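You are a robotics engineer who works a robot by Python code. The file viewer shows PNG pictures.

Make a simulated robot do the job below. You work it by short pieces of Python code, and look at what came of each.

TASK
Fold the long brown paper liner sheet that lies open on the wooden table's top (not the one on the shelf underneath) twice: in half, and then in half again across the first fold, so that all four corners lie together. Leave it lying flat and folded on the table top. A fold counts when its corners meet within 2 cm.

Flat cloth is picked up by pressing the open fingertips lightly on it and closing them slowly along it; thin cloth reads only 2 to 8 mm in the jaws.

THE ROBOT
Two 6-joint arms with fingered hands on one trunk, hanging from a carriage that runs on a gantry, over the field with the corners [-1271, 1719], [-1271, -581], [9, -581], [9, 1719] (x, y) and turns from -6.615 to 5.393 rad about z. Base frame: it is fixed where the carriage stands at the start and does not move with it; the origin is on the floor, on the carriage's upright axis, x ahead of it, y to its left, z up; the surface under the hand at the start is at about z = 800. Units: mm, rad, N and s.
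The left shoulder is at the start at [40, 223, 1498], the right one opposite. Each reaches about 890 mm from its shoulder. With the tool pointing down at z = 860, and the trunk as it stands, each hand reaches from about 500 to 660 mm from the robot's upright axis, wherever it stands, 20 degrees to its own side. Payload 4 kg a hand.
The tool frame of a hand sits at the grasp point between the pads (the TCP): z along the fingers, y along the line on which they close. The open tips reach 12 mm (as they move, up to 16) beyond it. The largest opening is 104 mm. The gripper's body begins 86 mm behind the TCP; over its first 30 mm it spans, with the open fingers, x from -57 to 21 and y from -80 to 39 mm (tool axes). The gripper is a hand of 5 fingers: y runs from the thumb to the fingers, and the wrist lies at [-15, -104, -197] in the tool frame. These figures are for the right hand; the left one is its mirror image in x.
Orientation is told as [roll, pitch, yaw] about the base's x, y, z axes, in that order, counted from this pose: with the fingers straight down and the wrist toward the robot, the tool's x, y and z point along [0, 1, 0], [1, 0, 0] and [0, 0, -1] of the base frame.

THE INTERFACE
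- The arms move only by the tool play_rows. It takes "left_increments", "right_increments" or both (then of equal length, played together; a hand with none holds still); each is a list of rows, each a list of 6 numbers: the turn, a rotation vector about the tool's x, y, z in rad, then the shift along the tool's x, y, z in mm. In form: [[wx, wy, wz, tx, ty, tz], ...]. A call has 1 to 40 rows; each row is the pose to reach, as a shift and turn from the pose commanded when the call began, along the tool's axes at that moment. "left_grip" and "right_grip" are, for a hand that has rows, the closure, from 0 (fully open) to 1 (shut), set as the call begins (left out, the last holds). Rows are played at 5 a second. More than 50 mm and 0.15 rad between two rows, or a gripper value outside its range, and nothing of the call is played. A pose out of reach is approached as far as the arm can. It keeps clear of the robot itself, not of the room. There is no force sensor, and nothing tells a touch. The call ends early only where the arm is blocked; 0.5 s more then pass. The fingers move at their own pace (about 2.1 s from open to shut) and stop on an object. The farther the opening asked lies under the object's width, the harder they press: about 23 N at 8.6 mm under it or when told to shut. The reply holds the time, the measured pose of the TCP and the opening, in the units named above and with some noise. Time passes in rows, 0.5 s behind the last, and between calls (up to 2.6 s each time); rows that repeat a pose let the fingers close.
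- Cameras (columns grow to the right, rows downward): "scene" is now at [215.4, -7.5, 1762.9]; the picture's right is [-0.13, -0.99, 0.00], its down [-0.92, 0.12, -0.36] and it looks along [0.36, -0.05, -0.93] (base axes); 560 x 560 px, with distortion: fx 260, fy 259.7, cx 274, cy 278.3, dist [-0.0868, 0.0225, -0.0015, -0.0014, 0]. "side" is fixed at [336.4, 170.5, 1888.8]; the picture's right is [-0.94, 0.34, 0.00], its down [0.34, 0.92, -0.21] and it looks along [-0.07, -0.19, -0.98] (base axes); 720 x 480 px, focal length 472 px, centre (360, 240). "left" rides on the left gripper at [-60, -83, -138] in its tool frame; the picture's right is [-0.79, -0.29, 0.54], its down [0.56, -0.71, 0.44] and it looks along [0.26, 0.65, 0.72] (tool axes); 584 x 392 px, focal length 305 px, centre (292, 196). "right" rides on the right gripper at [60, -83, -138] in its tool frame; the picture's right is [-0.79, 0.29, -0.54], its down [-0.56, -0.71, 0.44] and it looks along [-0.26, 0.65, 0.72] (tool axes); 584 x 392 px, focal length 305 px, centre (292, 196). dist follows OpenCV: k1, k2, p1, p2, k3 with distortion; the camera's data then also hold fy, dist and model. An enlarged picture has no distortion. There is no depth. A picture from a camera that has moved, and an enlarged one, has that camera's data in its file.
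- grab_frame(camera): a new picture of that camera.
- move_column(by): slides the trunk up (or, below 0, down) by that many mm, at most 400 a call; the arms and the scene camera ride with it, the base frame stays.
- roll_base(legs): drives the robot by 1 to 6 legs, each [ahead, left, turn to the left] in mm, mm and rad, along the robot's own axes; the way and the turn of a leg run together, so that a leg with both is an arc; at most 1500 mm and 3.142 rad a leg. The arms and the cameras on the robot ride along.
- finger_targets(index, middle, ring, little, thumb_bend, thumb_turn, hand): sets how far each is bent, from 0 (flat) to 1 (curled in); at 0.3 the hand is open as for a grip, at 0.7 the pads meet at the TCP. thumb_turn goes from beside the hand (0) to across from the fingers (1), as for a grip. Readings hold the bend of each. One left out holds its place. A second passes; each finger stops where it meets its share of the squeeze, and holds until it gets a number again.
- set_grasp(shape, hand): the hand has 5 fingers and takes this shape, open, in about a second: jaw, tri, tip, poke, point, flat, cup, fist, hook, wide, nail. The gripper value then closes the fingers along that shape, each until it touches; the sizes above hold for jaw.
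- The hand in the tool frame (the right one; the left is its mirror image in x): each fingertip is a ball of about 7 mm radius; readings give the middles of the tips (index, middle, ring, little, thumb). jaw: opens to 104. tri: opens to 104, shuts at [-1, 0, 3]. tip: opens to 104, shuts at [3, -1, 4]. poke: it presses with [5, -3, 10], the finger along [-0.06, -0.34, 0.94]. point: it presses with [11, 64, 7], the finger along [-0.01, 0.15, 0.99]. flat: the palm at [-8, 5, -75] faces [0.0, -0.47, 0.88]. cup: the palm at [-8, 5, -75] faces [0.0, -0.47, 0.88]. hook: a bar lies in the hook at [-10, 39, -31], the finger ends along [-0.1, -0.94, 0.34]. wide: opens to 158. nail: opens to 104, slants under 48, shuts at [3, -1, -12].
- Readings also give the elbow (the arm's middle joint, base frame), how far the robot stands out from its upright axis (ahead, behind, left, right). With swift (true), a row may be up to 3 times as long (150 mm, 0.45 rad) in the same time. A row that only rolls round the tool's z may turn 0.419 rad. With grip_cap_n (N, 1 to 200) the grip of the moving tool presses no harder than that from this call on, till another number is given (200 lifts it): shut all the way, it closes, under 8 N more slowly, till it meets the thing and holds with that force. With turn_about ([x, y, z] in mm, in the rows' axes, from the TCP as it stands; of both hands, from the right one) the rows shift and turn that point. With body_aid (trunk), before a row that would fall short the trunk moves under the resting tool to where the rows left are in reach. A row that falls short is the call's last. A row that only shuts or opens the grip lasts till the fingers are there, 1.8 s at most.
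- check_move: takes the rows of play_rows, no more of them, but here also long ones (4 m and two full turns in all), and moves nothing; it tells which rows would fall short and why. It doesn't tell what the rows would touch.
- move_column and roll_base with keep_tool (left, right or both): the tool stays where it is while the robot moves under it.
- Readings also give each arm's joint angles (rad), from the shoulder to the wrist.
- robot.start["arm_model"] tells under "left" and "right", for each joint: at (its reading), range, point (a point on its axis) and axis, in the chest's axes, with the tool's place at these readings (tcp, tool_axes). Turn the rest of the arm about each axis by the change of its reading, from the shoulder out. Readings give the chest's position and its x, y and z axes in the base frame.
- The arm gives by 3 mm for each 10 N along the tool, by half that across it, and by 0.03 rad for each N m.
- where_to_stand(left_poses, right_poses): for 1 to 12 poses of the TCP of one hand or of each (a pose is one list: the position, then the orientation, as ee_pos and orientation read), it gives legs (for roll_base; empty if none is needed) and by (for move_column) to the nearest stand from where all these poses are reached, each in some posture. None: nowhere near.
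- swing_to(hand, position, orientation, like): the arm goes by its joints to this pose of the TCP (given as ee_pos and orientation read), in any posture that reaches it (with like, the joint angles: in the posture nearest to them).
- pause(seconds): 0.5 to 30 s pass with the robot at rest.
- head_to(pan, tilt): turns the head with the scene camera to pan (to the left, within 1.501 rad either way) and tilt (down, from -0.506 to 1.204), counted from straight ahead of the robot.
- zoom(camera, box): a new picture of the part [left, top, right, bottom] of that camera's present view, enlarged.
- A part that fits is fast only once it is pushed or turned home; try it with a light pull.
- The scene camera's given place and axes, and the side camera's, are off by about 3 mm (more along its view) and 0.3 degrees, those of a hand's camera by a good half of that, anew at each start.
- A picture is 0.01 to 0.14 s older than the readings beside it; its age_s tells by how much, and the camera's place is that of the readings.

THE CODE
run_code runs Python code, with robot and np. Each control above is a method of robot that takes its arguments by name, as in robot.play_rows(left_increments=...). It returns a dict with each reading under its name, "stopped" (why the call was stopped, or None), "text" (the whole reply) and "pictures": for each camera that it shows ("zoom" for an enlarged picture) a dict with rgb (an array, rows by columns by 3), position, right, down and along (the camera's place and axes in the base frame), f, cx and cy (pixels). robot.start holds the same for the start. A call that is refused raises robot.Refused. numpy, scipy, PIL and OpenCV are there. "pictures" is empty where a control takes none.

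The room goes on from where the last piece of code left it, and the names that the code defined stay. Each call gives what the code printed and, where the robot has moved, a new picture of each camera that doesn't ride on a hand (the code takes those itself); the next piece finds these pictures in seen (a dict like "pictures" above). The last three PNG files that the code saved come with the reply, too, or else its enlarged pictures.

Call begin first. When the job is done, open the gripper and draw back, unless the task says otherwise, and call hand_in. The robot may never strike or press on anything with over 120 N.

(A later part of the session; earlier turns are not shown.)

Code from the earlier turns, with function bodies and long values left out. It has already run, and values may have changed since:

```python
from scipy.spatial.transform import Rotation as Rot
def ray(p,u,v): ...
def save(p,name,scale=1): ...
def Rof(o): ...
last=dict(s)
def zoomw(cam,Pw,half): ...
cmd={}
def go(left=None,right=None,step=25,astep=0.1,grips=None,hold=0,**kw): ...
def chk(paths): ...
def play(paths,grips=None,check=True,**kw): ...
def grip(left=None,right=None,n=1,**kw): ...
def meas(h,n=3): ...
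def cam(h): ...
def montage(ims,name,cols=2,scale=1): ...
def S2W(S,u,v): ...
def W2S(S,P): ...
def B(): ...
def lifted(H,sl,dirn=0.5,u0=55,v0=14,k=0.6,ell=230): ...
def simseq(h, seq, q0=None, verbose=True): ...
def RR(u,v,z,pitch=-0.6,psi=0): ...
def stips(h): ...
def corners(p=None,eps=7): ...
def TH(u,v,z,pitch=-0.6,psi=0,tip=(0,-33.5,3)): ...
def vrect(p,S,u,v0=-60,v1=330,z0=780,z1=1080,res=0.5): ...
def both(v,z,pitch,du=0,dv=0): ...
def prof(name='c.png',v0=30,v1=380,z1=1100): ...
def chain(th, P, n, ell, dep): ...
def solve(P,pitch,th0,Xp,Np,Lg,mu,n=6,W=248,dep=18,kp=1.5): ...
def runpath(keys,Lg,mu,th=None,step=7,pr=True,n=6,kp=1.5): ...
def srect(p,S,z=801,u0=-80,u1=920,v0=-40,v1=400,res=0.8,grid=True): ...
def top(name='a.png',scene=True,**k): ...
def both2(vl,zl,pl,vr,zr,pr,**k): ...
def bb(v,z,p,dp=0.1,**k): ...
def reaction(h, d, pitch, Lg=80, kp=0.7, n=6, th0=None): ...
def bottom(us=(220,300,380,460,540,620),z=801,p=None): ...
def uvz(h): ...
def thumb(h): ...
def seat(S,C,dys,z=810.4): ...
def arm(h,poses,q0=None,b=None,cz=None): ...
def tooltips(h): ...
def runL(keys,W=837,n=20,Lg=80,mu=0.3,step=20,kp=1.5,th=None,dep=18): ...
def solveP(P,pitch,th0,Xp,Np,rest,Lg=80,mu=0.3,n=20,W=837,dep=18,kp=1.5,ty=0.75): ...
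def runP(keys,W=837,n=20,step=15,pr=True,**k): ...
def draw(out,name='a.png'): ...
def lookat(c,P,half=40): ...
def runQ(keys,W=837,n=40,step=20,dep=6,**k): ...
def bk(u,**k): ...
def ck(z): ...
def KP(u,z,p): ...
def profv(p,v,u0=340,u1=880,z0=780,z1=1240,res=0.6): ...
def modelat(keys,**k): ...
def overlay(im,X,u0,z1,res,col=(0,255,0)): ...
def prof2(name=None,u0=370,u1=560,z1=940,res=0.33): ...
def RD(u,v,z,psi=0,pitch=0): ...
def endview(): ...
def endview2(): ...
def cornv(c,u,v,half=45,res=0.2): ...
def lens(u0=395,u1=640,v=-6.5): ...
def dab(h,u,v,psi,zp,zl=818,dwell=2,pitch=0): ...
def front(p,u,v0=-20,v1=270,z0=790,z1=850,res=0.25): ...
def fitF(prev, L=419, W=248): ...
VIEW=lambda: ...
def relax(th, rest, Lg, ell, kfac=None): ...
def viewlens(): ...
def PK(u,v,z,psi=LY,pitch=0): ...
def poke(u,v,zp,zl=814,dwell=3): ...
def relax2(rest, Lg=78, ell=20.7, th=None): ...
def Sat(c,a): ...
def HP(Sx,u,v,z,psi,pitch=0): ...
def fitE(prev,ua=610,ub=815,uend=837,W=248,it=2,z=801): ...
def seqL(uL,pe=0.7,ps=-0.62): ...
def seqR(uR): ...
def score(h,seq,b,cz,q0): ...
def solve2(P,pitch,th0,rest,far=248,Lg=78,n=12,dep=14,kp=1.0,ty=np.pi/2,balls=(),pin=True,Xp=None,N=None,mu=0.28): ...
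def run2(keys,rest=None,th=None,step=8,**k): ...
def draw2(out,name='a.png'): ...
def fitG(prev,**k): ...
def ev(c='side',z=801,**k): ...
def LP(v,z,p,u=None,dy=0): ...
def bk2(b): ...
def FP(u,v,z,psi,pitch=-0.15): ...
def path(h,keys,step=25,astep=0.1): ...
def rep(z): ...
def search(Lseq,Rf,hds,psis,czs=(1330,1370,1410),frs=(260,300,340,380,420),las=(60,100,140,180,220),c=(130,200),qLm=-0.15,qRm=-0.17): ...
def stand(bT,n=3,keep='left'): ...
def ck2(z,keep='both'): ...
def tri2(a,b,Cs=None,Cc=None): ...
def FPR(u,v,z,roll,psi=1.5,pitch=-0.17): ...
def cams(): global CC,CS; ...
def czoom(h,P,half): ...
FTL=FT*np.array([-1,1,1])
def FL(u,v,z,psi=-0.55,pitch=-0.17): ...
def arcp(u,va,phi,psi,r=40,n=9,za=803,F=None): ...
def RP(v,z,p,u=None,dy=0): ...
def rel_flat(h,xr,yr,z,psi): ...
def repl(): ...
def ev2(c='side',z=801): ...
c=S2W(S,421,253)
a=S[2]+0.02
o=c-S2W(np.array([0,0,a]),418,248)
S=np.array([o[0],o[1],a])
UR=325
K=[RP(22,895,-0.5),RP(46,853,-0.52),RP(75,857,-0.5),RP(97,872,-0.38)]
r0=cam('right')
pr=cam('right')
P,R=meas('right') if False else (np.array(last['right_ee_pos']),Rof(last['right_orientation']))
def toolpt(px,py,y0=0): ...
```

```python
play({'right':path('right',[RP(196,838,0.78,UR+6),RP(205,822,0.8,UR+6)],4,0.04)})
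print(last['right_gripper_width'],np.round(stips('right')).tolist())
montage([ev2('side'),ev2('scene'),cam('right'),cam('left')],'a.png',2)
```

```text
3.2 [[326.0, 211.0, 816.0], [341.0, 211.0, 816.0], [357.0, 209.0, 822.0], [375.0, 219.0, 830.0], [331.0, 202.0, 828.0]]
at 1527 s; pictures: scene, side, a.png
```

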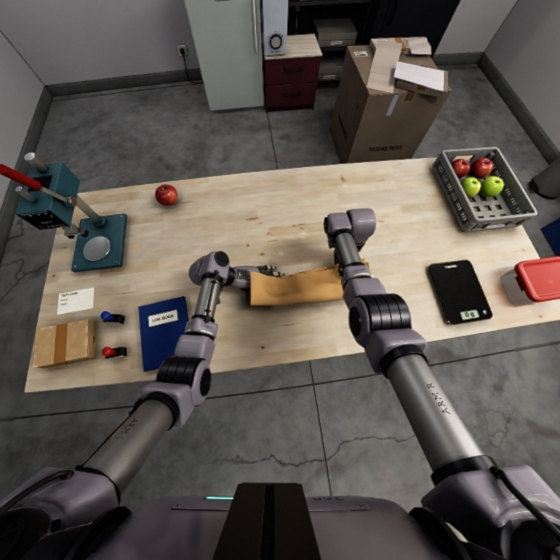

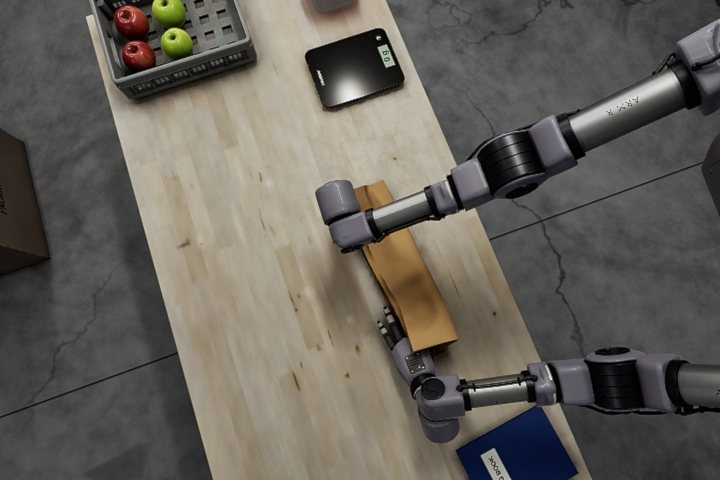

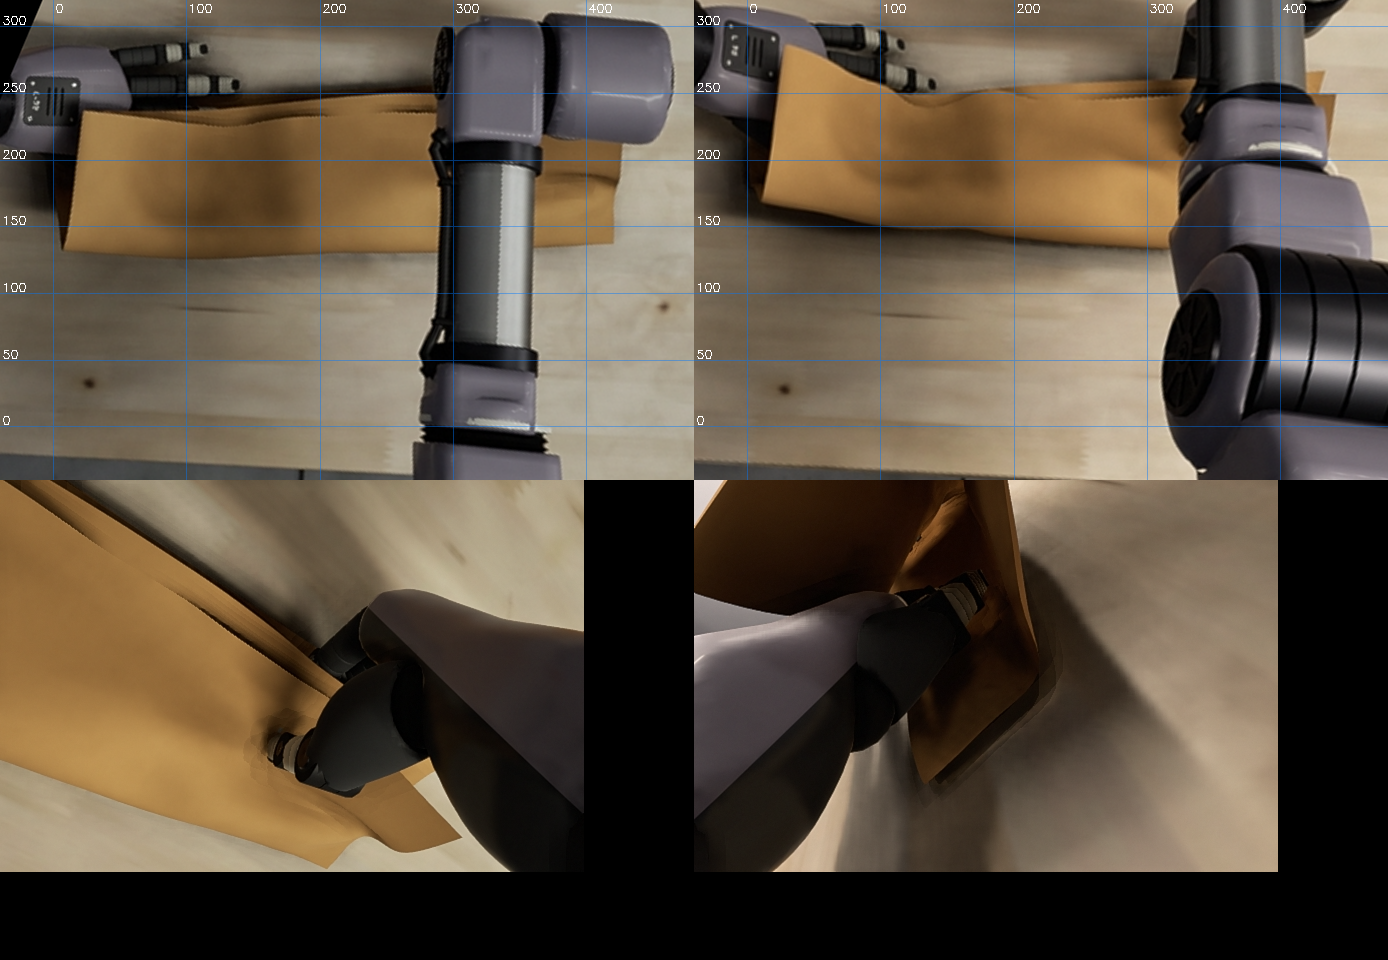

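```python
for z in (817,813,809):
    go(right=RP(204,z,0.8,UR+6),step=2,hold=1)
    print(z,last['right_gripper_width'],np.round(last['right_ee_pos'][2]-z,1),last['right_orientation'],np.round(stips('right'),1)[[0,1,2,4]].tolist())
a0=ev2('side'); a1=ev2('scene')
play({'left':path('left',[FL(140,229,813,-1.65)],4)})
K=[FL(100,262,816,-1.65),FL(20,275,820,-1.6),FL(-20,270,850,-1.5)]
print(np.round(arm('left',K),2))
play({'left':path('left',K,10)})
montage([a0,a1,ev2('side'),ev2('scene'),cam('right'),cam('left')],'a.png',2)
```

```text
817 3.1 3.2 [0.003, 0.8, 0.057] [[323.0, 210.0, 813.0], [340.0, 209.0, 812.0], [356.0, 209.0, 818.0], [329.0, 201.0, 824.0]]
813 2.6 4.7 [0.0, 0.795, 0.053] [[324.0, 210.0, 811.0], [342.0, 209.0, 812.0], [357.0, 209.0, 816.0], [331.0, 200.0, 823.0]]
809 2.4 5.7 [0.0, 0.794, 0.052] [[324.0, 212.0, 808.0], [341.0, 208.0, 811.0], [356.0, 210.0, 813.0], [330.0, 200.0, 820.0]]
[[ 0.    0.24  0.36  0.5  -0.04  0.    0.95  0.79 -1.39 -1.57]
 [ 0.    0.26  0.51  0.45  0.11  0.    1.03  0.92 -1.44 -1.57]
 [ 0.    0.36  0.54  0.3   0.21  0.    1.33  1.   -1.46 -1.38]]
at 1536 s; pictures: scene, side, a.png
```

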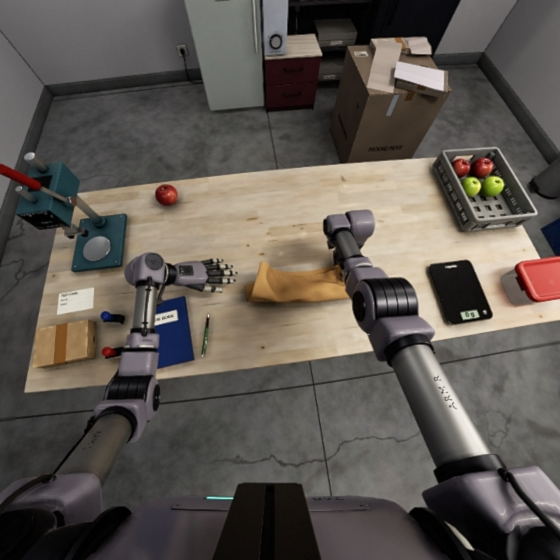

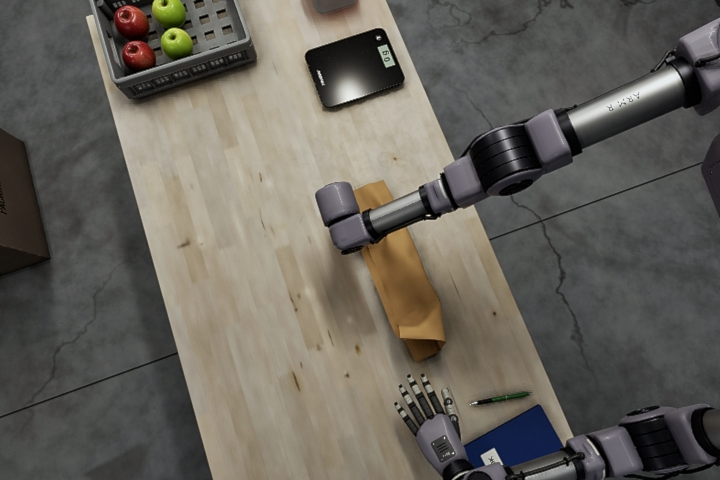

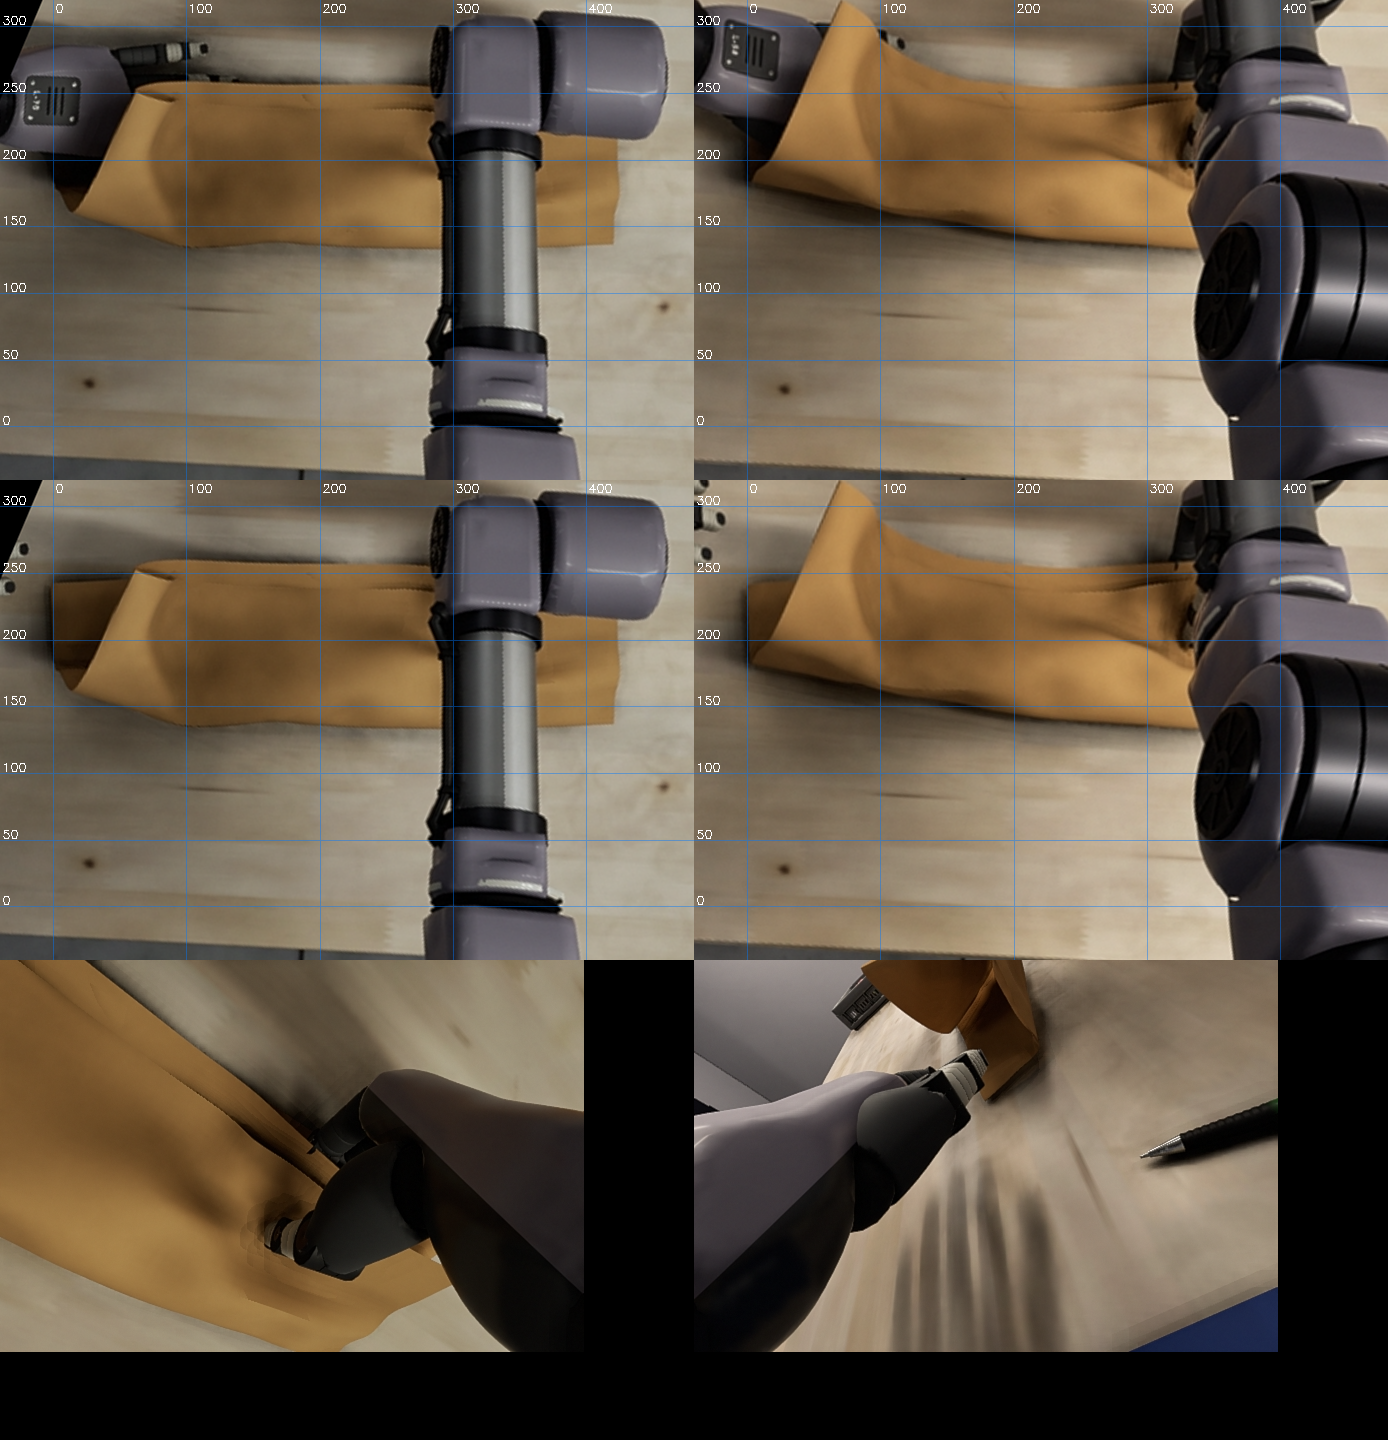

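```python
T=FL(-40,290,880,-1.45,-0.45)
print(np.round(arm('left',[T,T])[-1],2))
play({'left':path('left',[T],12)})
pl=cam('left'); pz=czoom('left',np.r_[S2W(S,30,200),850],120)
z1=zoomw('side',np.r_[S2W(S,60,200),830],50); z2=zoomw('scene',np.r_[S2W(S,60,200),850],45)
montage([pl,pz,z1,z2],'a.png',2)
cams(); print(tri2((60,248),(70,320)),tri2((15,162),(20,195)),tri2((100,134),(105,160)),tri2((90,256),(100,290)))
```

```text
[ 0.    0.25  0.63  0.36  0.31  0.    1.11  1.4  -1.38 -1.57]
[ 65.  258.6 932.    2.3] [ 21.  173.1 870.    2.3] [100.3 144.5 857.5   1.3] [ 92.8 260.7 869.5   5.4]
at 1537 s; pictures: scene, side, a.png
```

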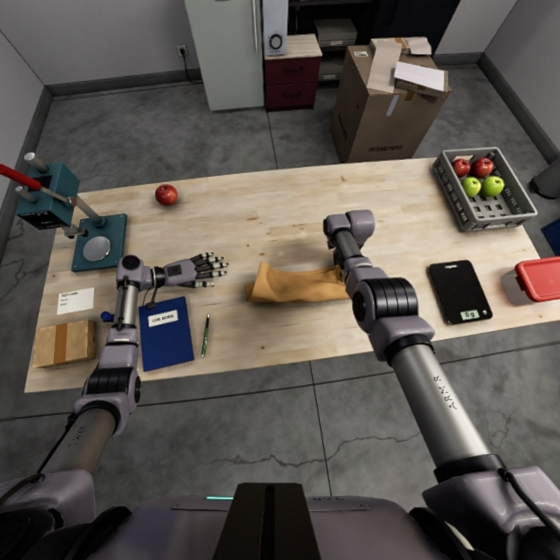

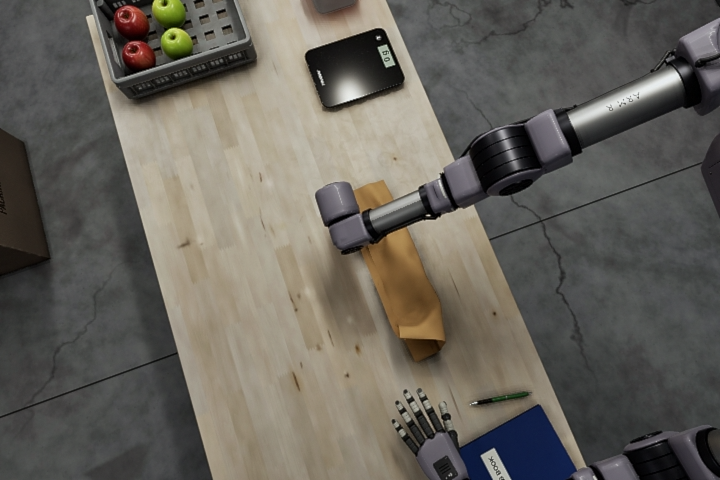

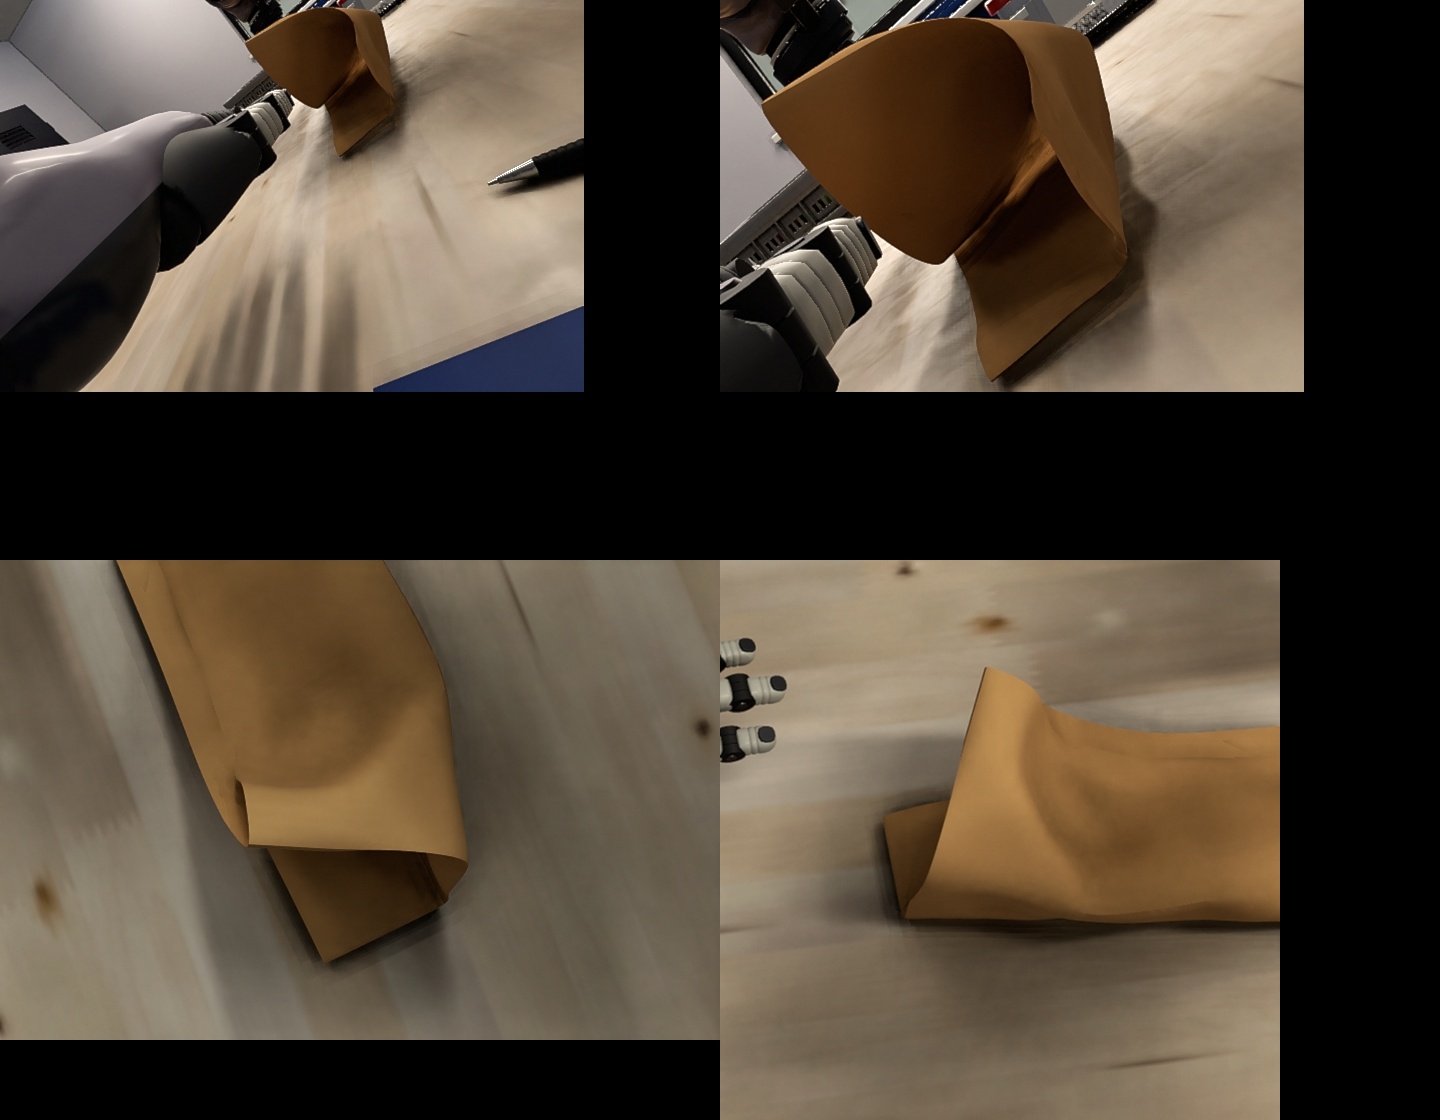

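```python
def FLR(u,v,z,roll,psi=-1.5,pitch=-0.17):
    P,R=RR(u,v,z,pitch,psi); ax=np.r_[S2W(S,1,0)-S2W(S,0,0),0]
    R=Rot.from_rotvec(ax*roll).as_matrix()@R
    return (P-R@FTL,R)
K=[FLR(-20,220,930,0.2),FLR(45,180,925,0.45),FLR(44,180,890,0.45),FLR(34,168,860,0.3),FLR(27,160,838,0.15)]
print(np.round(arm('left',K),2)); print(chk({'left':path('left',K,15)}))
play({'left':path('left',K[:2],15)})
play({'left':path('left',K[2:4],6,0.05)})
a0=ev2('side'); a1=ev2('scene')
play({'left':path('left',K[4:],6,0.05)})
montage([a0,a1,ev2('side'),ev2('scene'),cam('right'),cam('left')],'a.png',2)
```

```text
[[ 0.    0.4   0.57  0.04  0.27  0.    1.88  1.   -1.44 -1.23]
 [ 0.    0.37  0.39 -0.12 -0.01  0.    2.03  0.73 -1.32 -1.48]
 [ 0.    0.39  0.4  -0.13 -0.    0.    1.93  0.76 -1.24 -1.55]
 [ 0.    0.4   0.44 -0.11  0.04  0.    1.85  0.8  -1.29 -1.48]
 [ 0.    0.42  0.47 -0.08  0.06  0.    1.77  0.84 -1.35 -1.41]]
[]
at 1544 s; pictures: scene, side, a.png
```

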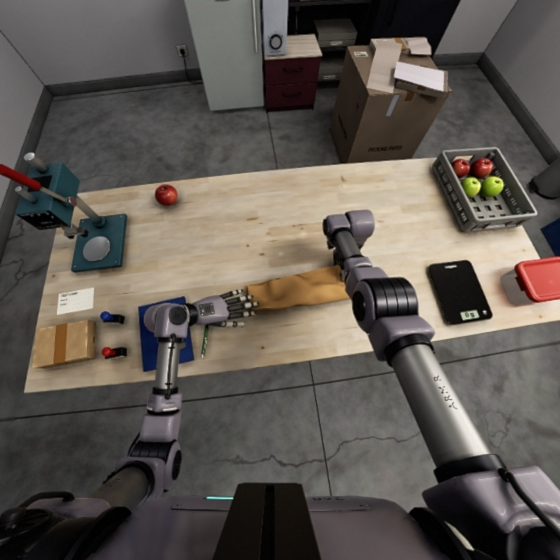

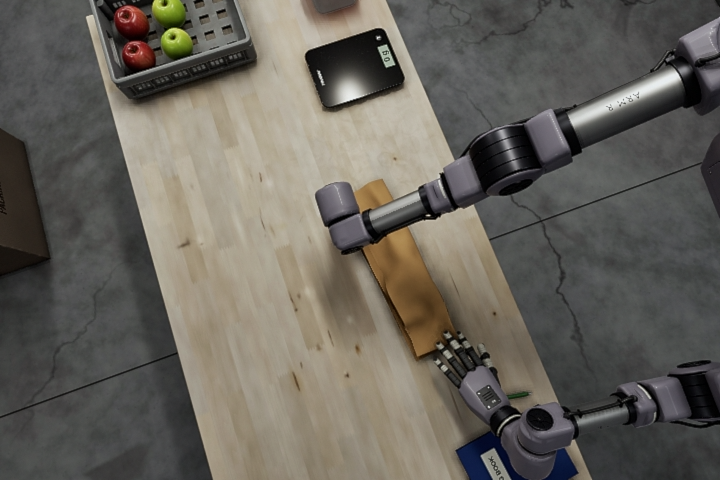

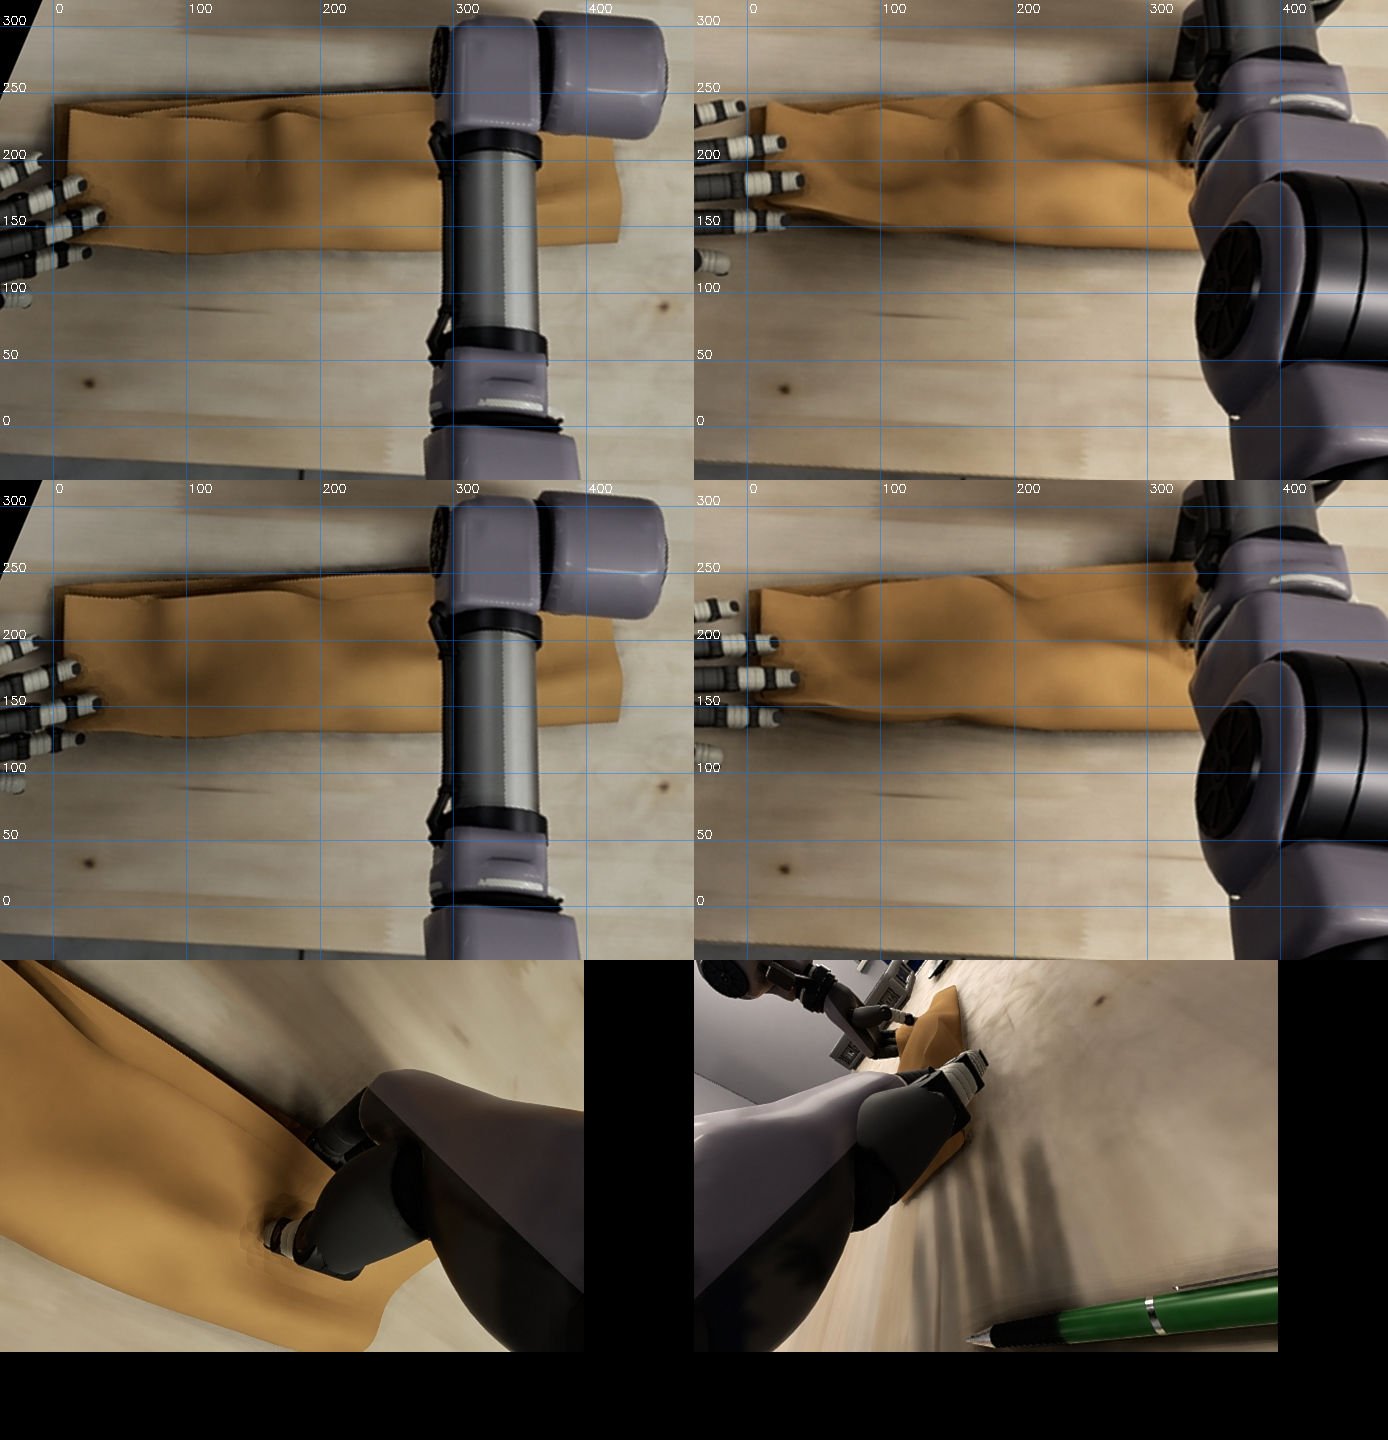

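```python
play({'left':path('left',[FLR(22,160,828,0.05),FLR(21,161,820,0.0)],3,0.04)})
repl()
z1=zoomw('side',np.r_[S2W(S,60,180),810],50)
montage([ev2('side'),ev2('scene'),z1,cam('left')],'a.png',2)
```

```text
0.7 [[16.0, 136.0, 827.0], [26.0, 162.0, 826.0], [13.0, 185.0, 827.0], [-13.0, 208.0, 834.0], [-25.0, 108.0, 841.0]] [0.0, 0.0, 0.0, 0.01, 0.7, 0.0] [0.002, -0.174, -1.449]
at 1546 s; pictures: scene, side, a.png
```

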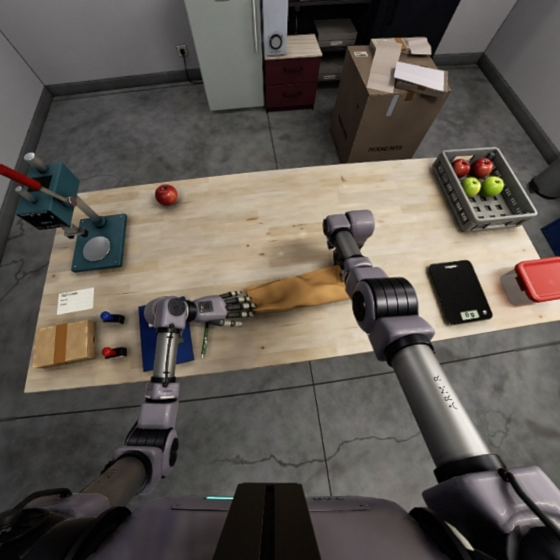

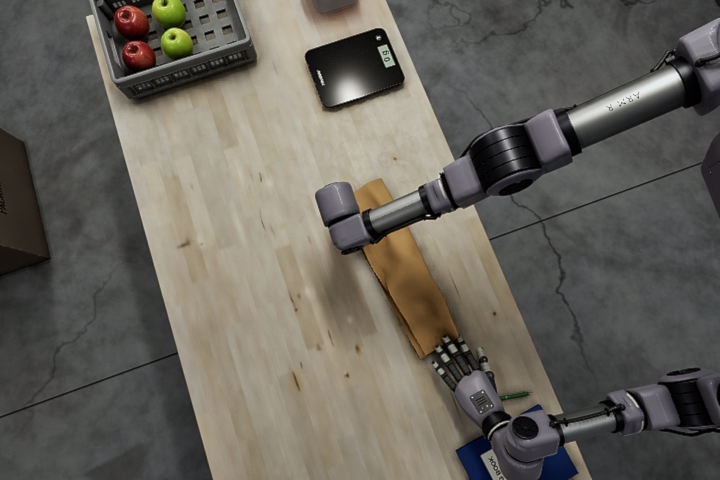

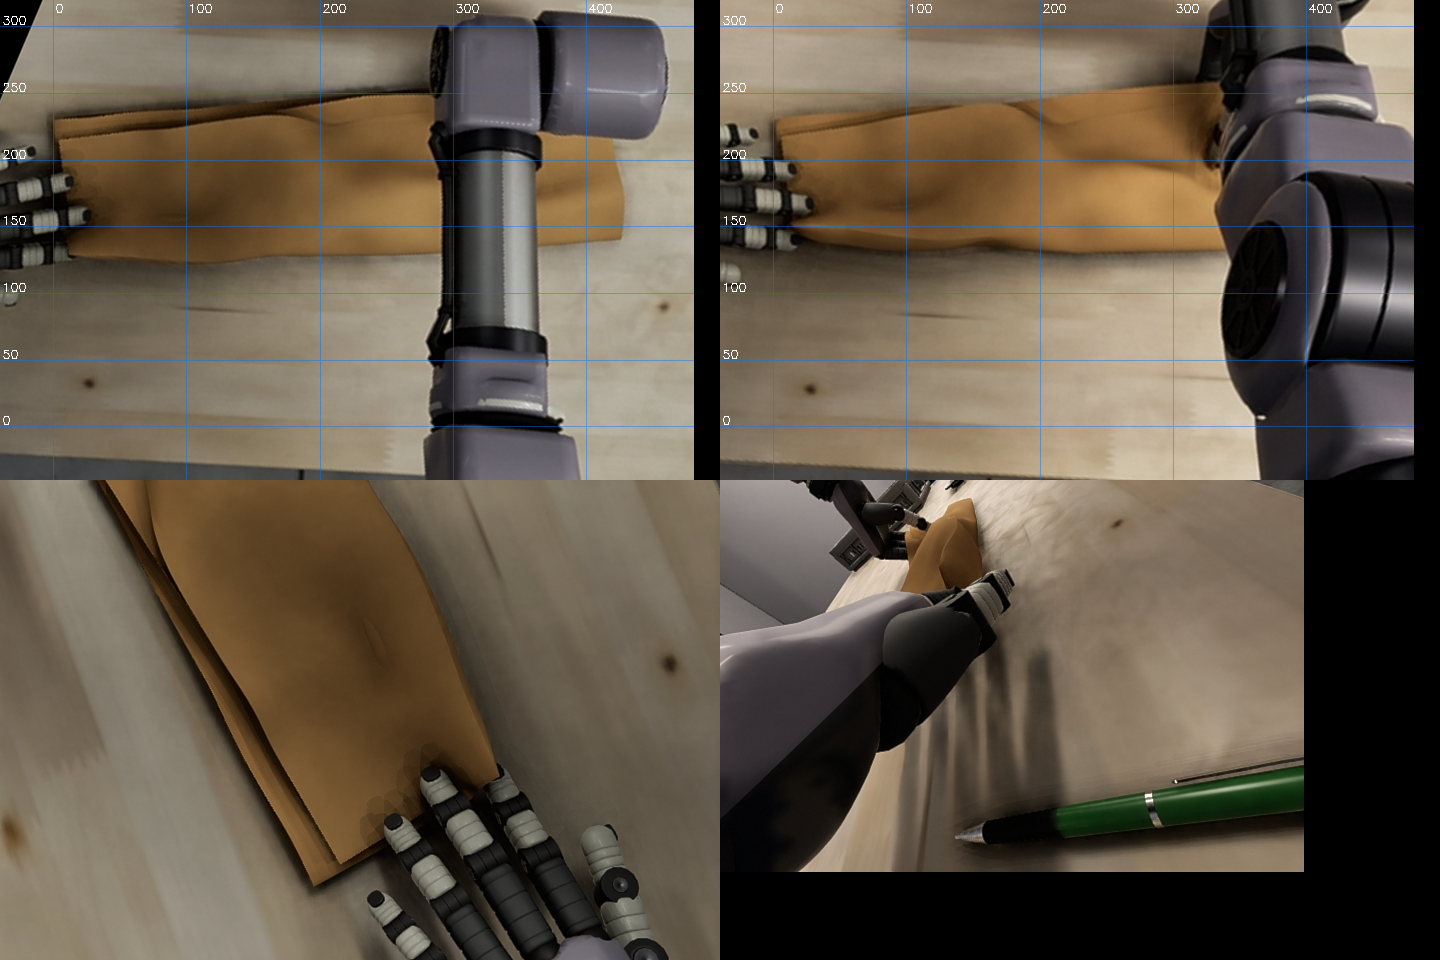

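```python
play({'left':path('left',[FLR(24,163,850,0.1),FLR(10,180,895,0.1)],8,0.05)})
play({'left':path('left',[FL(-40,270,885,-1.35,-0.45)],15)})
pl=cam('left'); pz=czoom('left',np.r_[S2W(S,5,180),830],90)
montage([ev2('side'),ev2('scene'),pz,front(pz,5,80,270,790,900,0.28)[:, :]],'a.png',2)
```

```text
at 1550 s; pictures: scene, side, a.png
```

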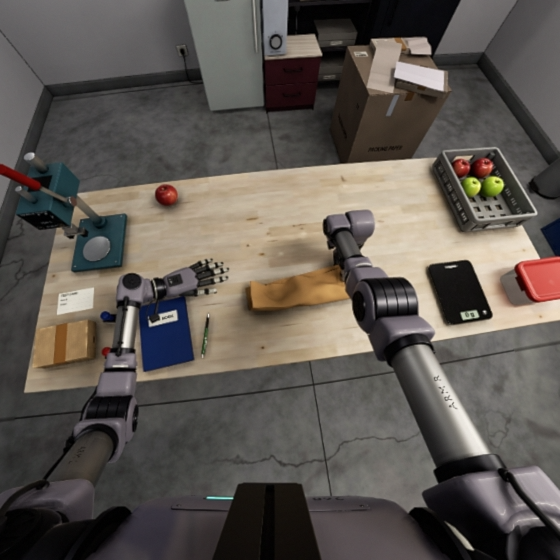

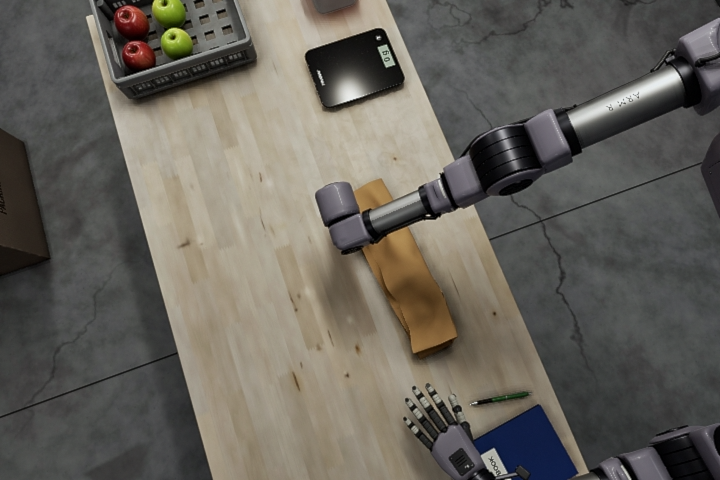

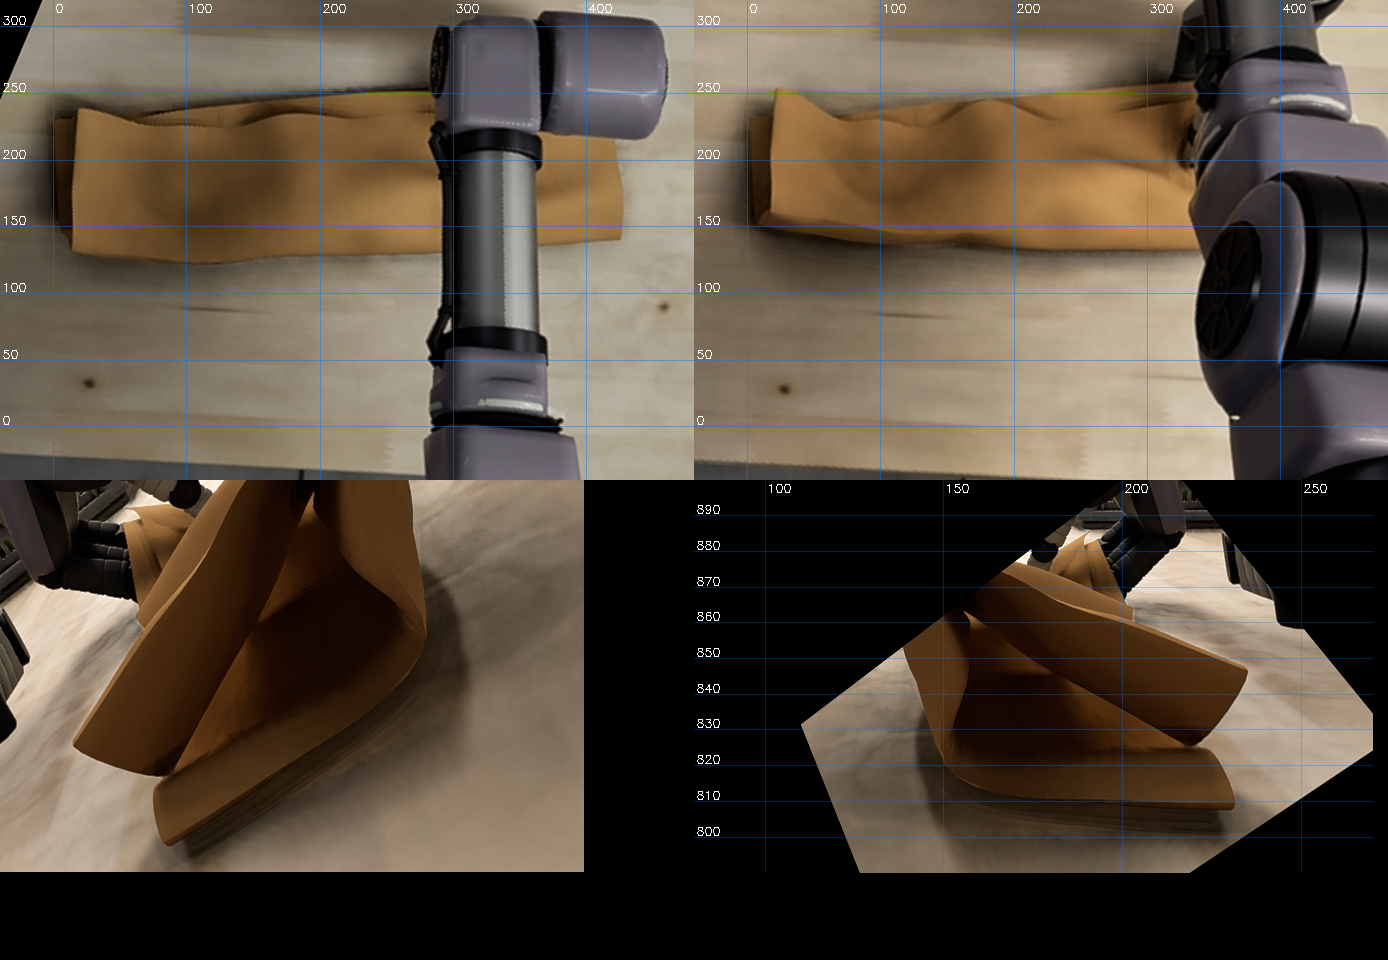

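```python
K=[FLR(20,200,930,0.0),FLR(130,156,920,0.0),FLR(146,153,870,0.0),FLR(142,151,836,0.0),FLR(140,150,805,0.0)]
print(np.round(arm('left',K),2)); bad=chk({'left':path('left',K,15)}); print(bad)
if not bad:
    play({'left':path('left',K[:2],20)})
    play({'left':path('left',K[2:4],6,0.05)})
    montage([ev2('side'),ev2('scene'),cam('right'),cam('left')],'a.png',2)
```

```text
[[ 0.    0.41  0.38  0.09  0.14  0.    1.87  0.92 -1.63 -1.09]
 [ 0.    0.39  0.12  0.04 -0.28  0.    1.88  0.51 -1.68 -1.21]
 [ 0.    0.43  0.11  0.03 -0.29  0.    1.72  0.5  -1.54 -1.3 ]
 [ 0.    0.45  0.15  0.03 -0.25  0.    1.63  0.54 -1.45 -1.34]
 [ 0.    0.44  0.18  0.04 -0.23  0.    1.52  0.57 -1.37 -1.39]]
[('left hand would fall short', "row 14, 15, 16, 17, 18, 19, 20, 21, 22, 23, 24, 25 (row 14: the arm would meet the robot's body; short by 12.0 mm and 0.0 rad; another posture of the arm reaches the last pose; with body_aid the robot looks for a place from which the rows are in reach)")]
at 1550 s; pictures: scene, side
```

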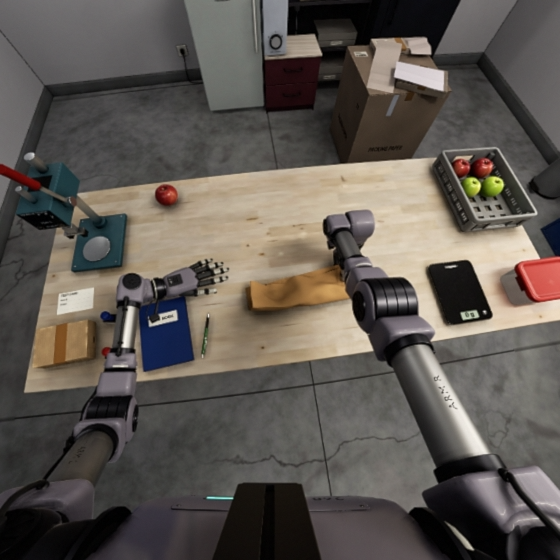

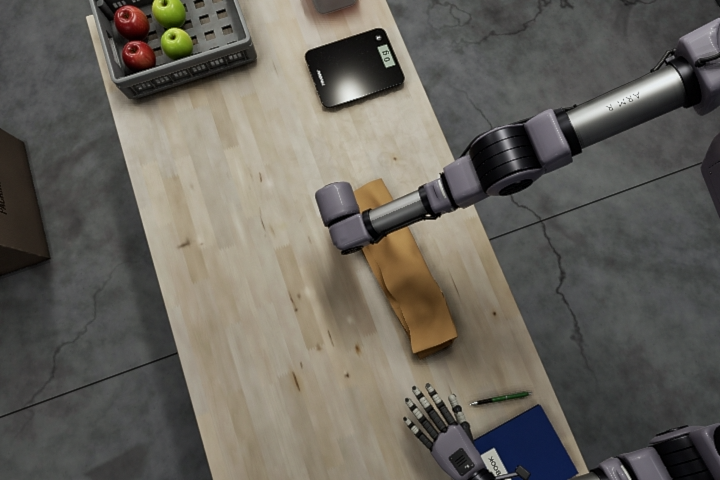

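```python
print(last['right_joint angles'], W2S(S,B()), B())
qR=last['right_joint angles']; qLf=[0.1,-0.1,0,1.7,0.55,-1.5,-1.3]
Rh=[cmd['right'],RP(230,850,0.8,UR+6)]
for ut in (150,190,220):
  out=[]
  for hd in (0.1,0.3,0.5,0.7):
    for cz in (1360,1400):
      for fr in (380,420,460):
        for la in (-200,-180,-160,-140,-120):
            cw=S2W(S,331,205); h=S[2]+hd; b=np.r_[cw-Rot.from_euler('z',h).apply([fr,la,0])[:2],h]
            sr=score('right',Rh,b,cz,qR)
            if sr[0]>0.01: continue
            mr=min(sr[3]+0.16,sr[1]-0.17,(sr[4]-0.6)/2,sr[2])
            for psi in (-1.1,-1.3,-1.5):
                sl=score('left',[FL(ut,152,880,psi),FL(ut,150,803,psi)],b,cz,qLf)
                if sl[0]>0.01: continue
                out.append((round(min(mr,sl[3]+0.16,sl[1]-0.15,(sl[4]-0.6)/2,sl[2]),2),hd,cz,fr,la,psi,np.round(b,2).tolist(),np.round(sl,2).tolist(),np.round(sr,2).tolist()))
  out.sort(key=lambda t:-t[0]); print(ut); [print(o) for o in out[:3]]
```

```text
[0.962, -0.08, 0.0, 0.159, -0.068, -1.269, -0.089] (np.float64(7.902699479393164), np.float64(-278.9168586741234)) [-283.4, 223.2, -0.135]
150
(np.float64(-0.57), 0.1, 1400, 460, -120, -1.1, [-256.36, -25.36, 0.15], [0.0, 0.4, 0.46, 0.05, 1.53, 1055.1, -1.22], [0.0, 0.22, -0.57, -0.24, -0.53, 1288.47, -0.79])
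(np.float64(-0.57), 0.1, 1400, 460, -120, -1.3, [-256.36, -25.36, 0.15], [0.0, 0.38, 0.48, 0.08, 1.38, 1057.81, -1.37], [0.0, 0.22, -0.57, -0.24, -0.53, 1288.47, -0.79])
(np.float64(-0.57), 0.1, 1400, 460, -120, -1.5, [-256.36, -25.36, 0.15], [0.0, 0.32, 0.34, 0.07, 1.18, 1066.07, -1.5], [0.0, 0.22, -0.57, -0.24, -0.53, 1288.47, -0.79])
190
(np.float64(-0.57), 0.1, 1400, 460, -120, -1.1, [-256.36, -25.36, 0.15], [0.0, 0.42, 0.33, -0.07, 1.54, 1054.97, -1.22], [0.0, 0.22, -0.57, -0.24, -0.53, 1288.47, -0.79])
(np.float64(-0.57), 0.1, 1400, 460, -120, -1.3, [-256.36, -25.36, 0.15], [0.0, 0.4, 0.38, -0.02, 1.4, 1056.01, -1.36], [0.0, 0.22, -0.57, -0.24, -0.53, 1288.47, -0.79])
(np.float64(-0.57), 0.1, 1400, 460, -120, -1.5, [-256.36, -25.36, 0.15], [0.0, 0.34, 0.34, -0.01, 1.21, 1063.56, -1.48], [0.0, 0.22, -0.57, -0.24, -0.53, 1288.47, -0.79])
220
(np.float64(-0.57), 0.1, 1400, 460, -120, -1.1, [-256.36, -25.36, 0.15], [0.0, 0.42, 0.23, -0.17, 1.54, 1057.32, -1.21], [0.0, 0.22, -0.57, -0.24, -0.53, 1288.47, -0.79])
(np.float64(-0.57), 0.1, 1400, 460, -120, -1.3, [-256.36, -25.36, 0.15], [0.0, 0.41, 0.29, -0.11, 1.41, 1057.81, -1.35], [0.0, 0.22, -0.57, -0.24, -0.53, 1288.47, -0.79])
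(np.float64(-0.57), 0.1, 1400, 460, -120, -1.5, [-256.36, -25.36, 0.15], [0.0, 0.35, 0.31, -0.09, 1.22, 1064.29, -1.46], [0.0, 0.22, -0.57, -0.24, -0.53, 1288.47, -0.79])
at 1550 s; pictures: none, as the robot has not moved
```

```python
qRb=[0.4,-0.1,0,1.1,-0.07,-1.7,-0.1]
for ut in (190,230):
  out=[]
  for hd in (0.1,0.3,0.5,0.7):
    for cz in (1360,1400):
      for fr in (380,420,460):
        for la in (-200,-180,-160,-140,-120):
            cw=S2W(S,331,205); h=S[2]+hd; b=np.r_[cw-Rot.from_euler('z',h).apply([fr,la,0])[:2],h]
            sr=score('right',Rh,b,cz,qRb)
            if sr[0]>0.01: continue
            mr=min(sr[3]+0.15,sr[1]-0.17,(sr[4]-0.6)/2,sr[2])
            for psi in (-1.1,-1.3,-1.5):
                sl=score('left',[FL(ut,152,880,psi),FL(ut,150,803,psi),FL(25,150,803,psi)],b,cz,qLf)
                if sl[0]>0.01: continue
                out.append((round(min(mr,sl[3]+0.15,sl[1]-0.15,(sl[4]-0.6)/2,sl[2]),2),hd,cz,fr,la,psi,np.round(b,2).tolist(),np.round(sl,2).tolist(),np.round(sr,2).tolist()))
  out.sort(key=lambda t:-t[0]); print(ut); [print(o) for o in out[:4]]
```

```text
190
(np.float64(-0.01), 0.3, 1360, 460, -180, -1.3, [-277.38, -63.95, 0.35], [0.0, 0.19, 0.25, -0.16, 0.87, 1035.22, -1.52], [0.0, 0.35, 0.23, -0.14, 1.11, 1062.81, -1.69])
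(np.float64(-0.01), 0.3, 1400, 420, -180, -1.3, [-239.82, -50.18, 0.35], [0.0, 0.2, 0.24, -0.16, 0.89, 1065.78, -1.45], [0.0, 0.37, 0.26, -0.14, 1.16, 1085.2, -1.62])
(np.float64(-0.01), 0.3, 1400, 460, -160, -1.1, [-270.49, -82.72, 0.35], [0.0, 0.21, 0.28, -0.12, 0.91, 1062.37, -1.33], [0.0, 0.29, 0.24, -0.16, 0.92, 1109.42, -1.53])
(np.float64(-0.02), 0.1, 1400, 460, -180, -1.5, [-265.41, 33.95, 0.15], [0.0, 0.25, 0.24, -0.17, 1.03, 1068.51, -1.44], [0.0, 0.27, 0.25, -0.15, 0.89, 1112.74, -1.53])
230
(np.float64(-0.05), 0.3, 1400, 460, -140, -1.1, [-263.61, -101.5, 0.35], [0.0, 0.18, 0.23, -0.17, 0.85, 1062.92, -1.32], [0.0, 0.28, 0.2, -0.2, 0.91, 1112.18, -1.52])
(np.float64(-0.06), 0.3, 1360, 460, -160, -1.3, [-270.49, -82.72, 0.35], [0.0, 0.17, 0.19, -0.21, 0.82, 1034.66, -1.52], [0.0, 0.35, 0.22, -0.18, 1.1, 1065.06, -1.68])
(np.float64(-0.06), 0.3, 1400, 420, -160, -1.3, [-232.94, -68.96, 0.35], [0.0, 0.18, 0.19, -0.21, 0.83, 1066.63, -1.45], [0.0, 0.37, 0.22, -0.18, 1.14, 1087.55, -1.61])
(np.float64(-0.07), 0.1, 1400, 460, -160, -1.5, [-262.4, 14.18, 0.15], [0.0, 0.23, 0.18, -0.22, 0.99, 1070.01, -1.43], [0.0, 0.27, 0.22, -0.18, 0.87, 1115.18, -1.52])
at 1550 s; pictures: none, as the robot has not moved
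```

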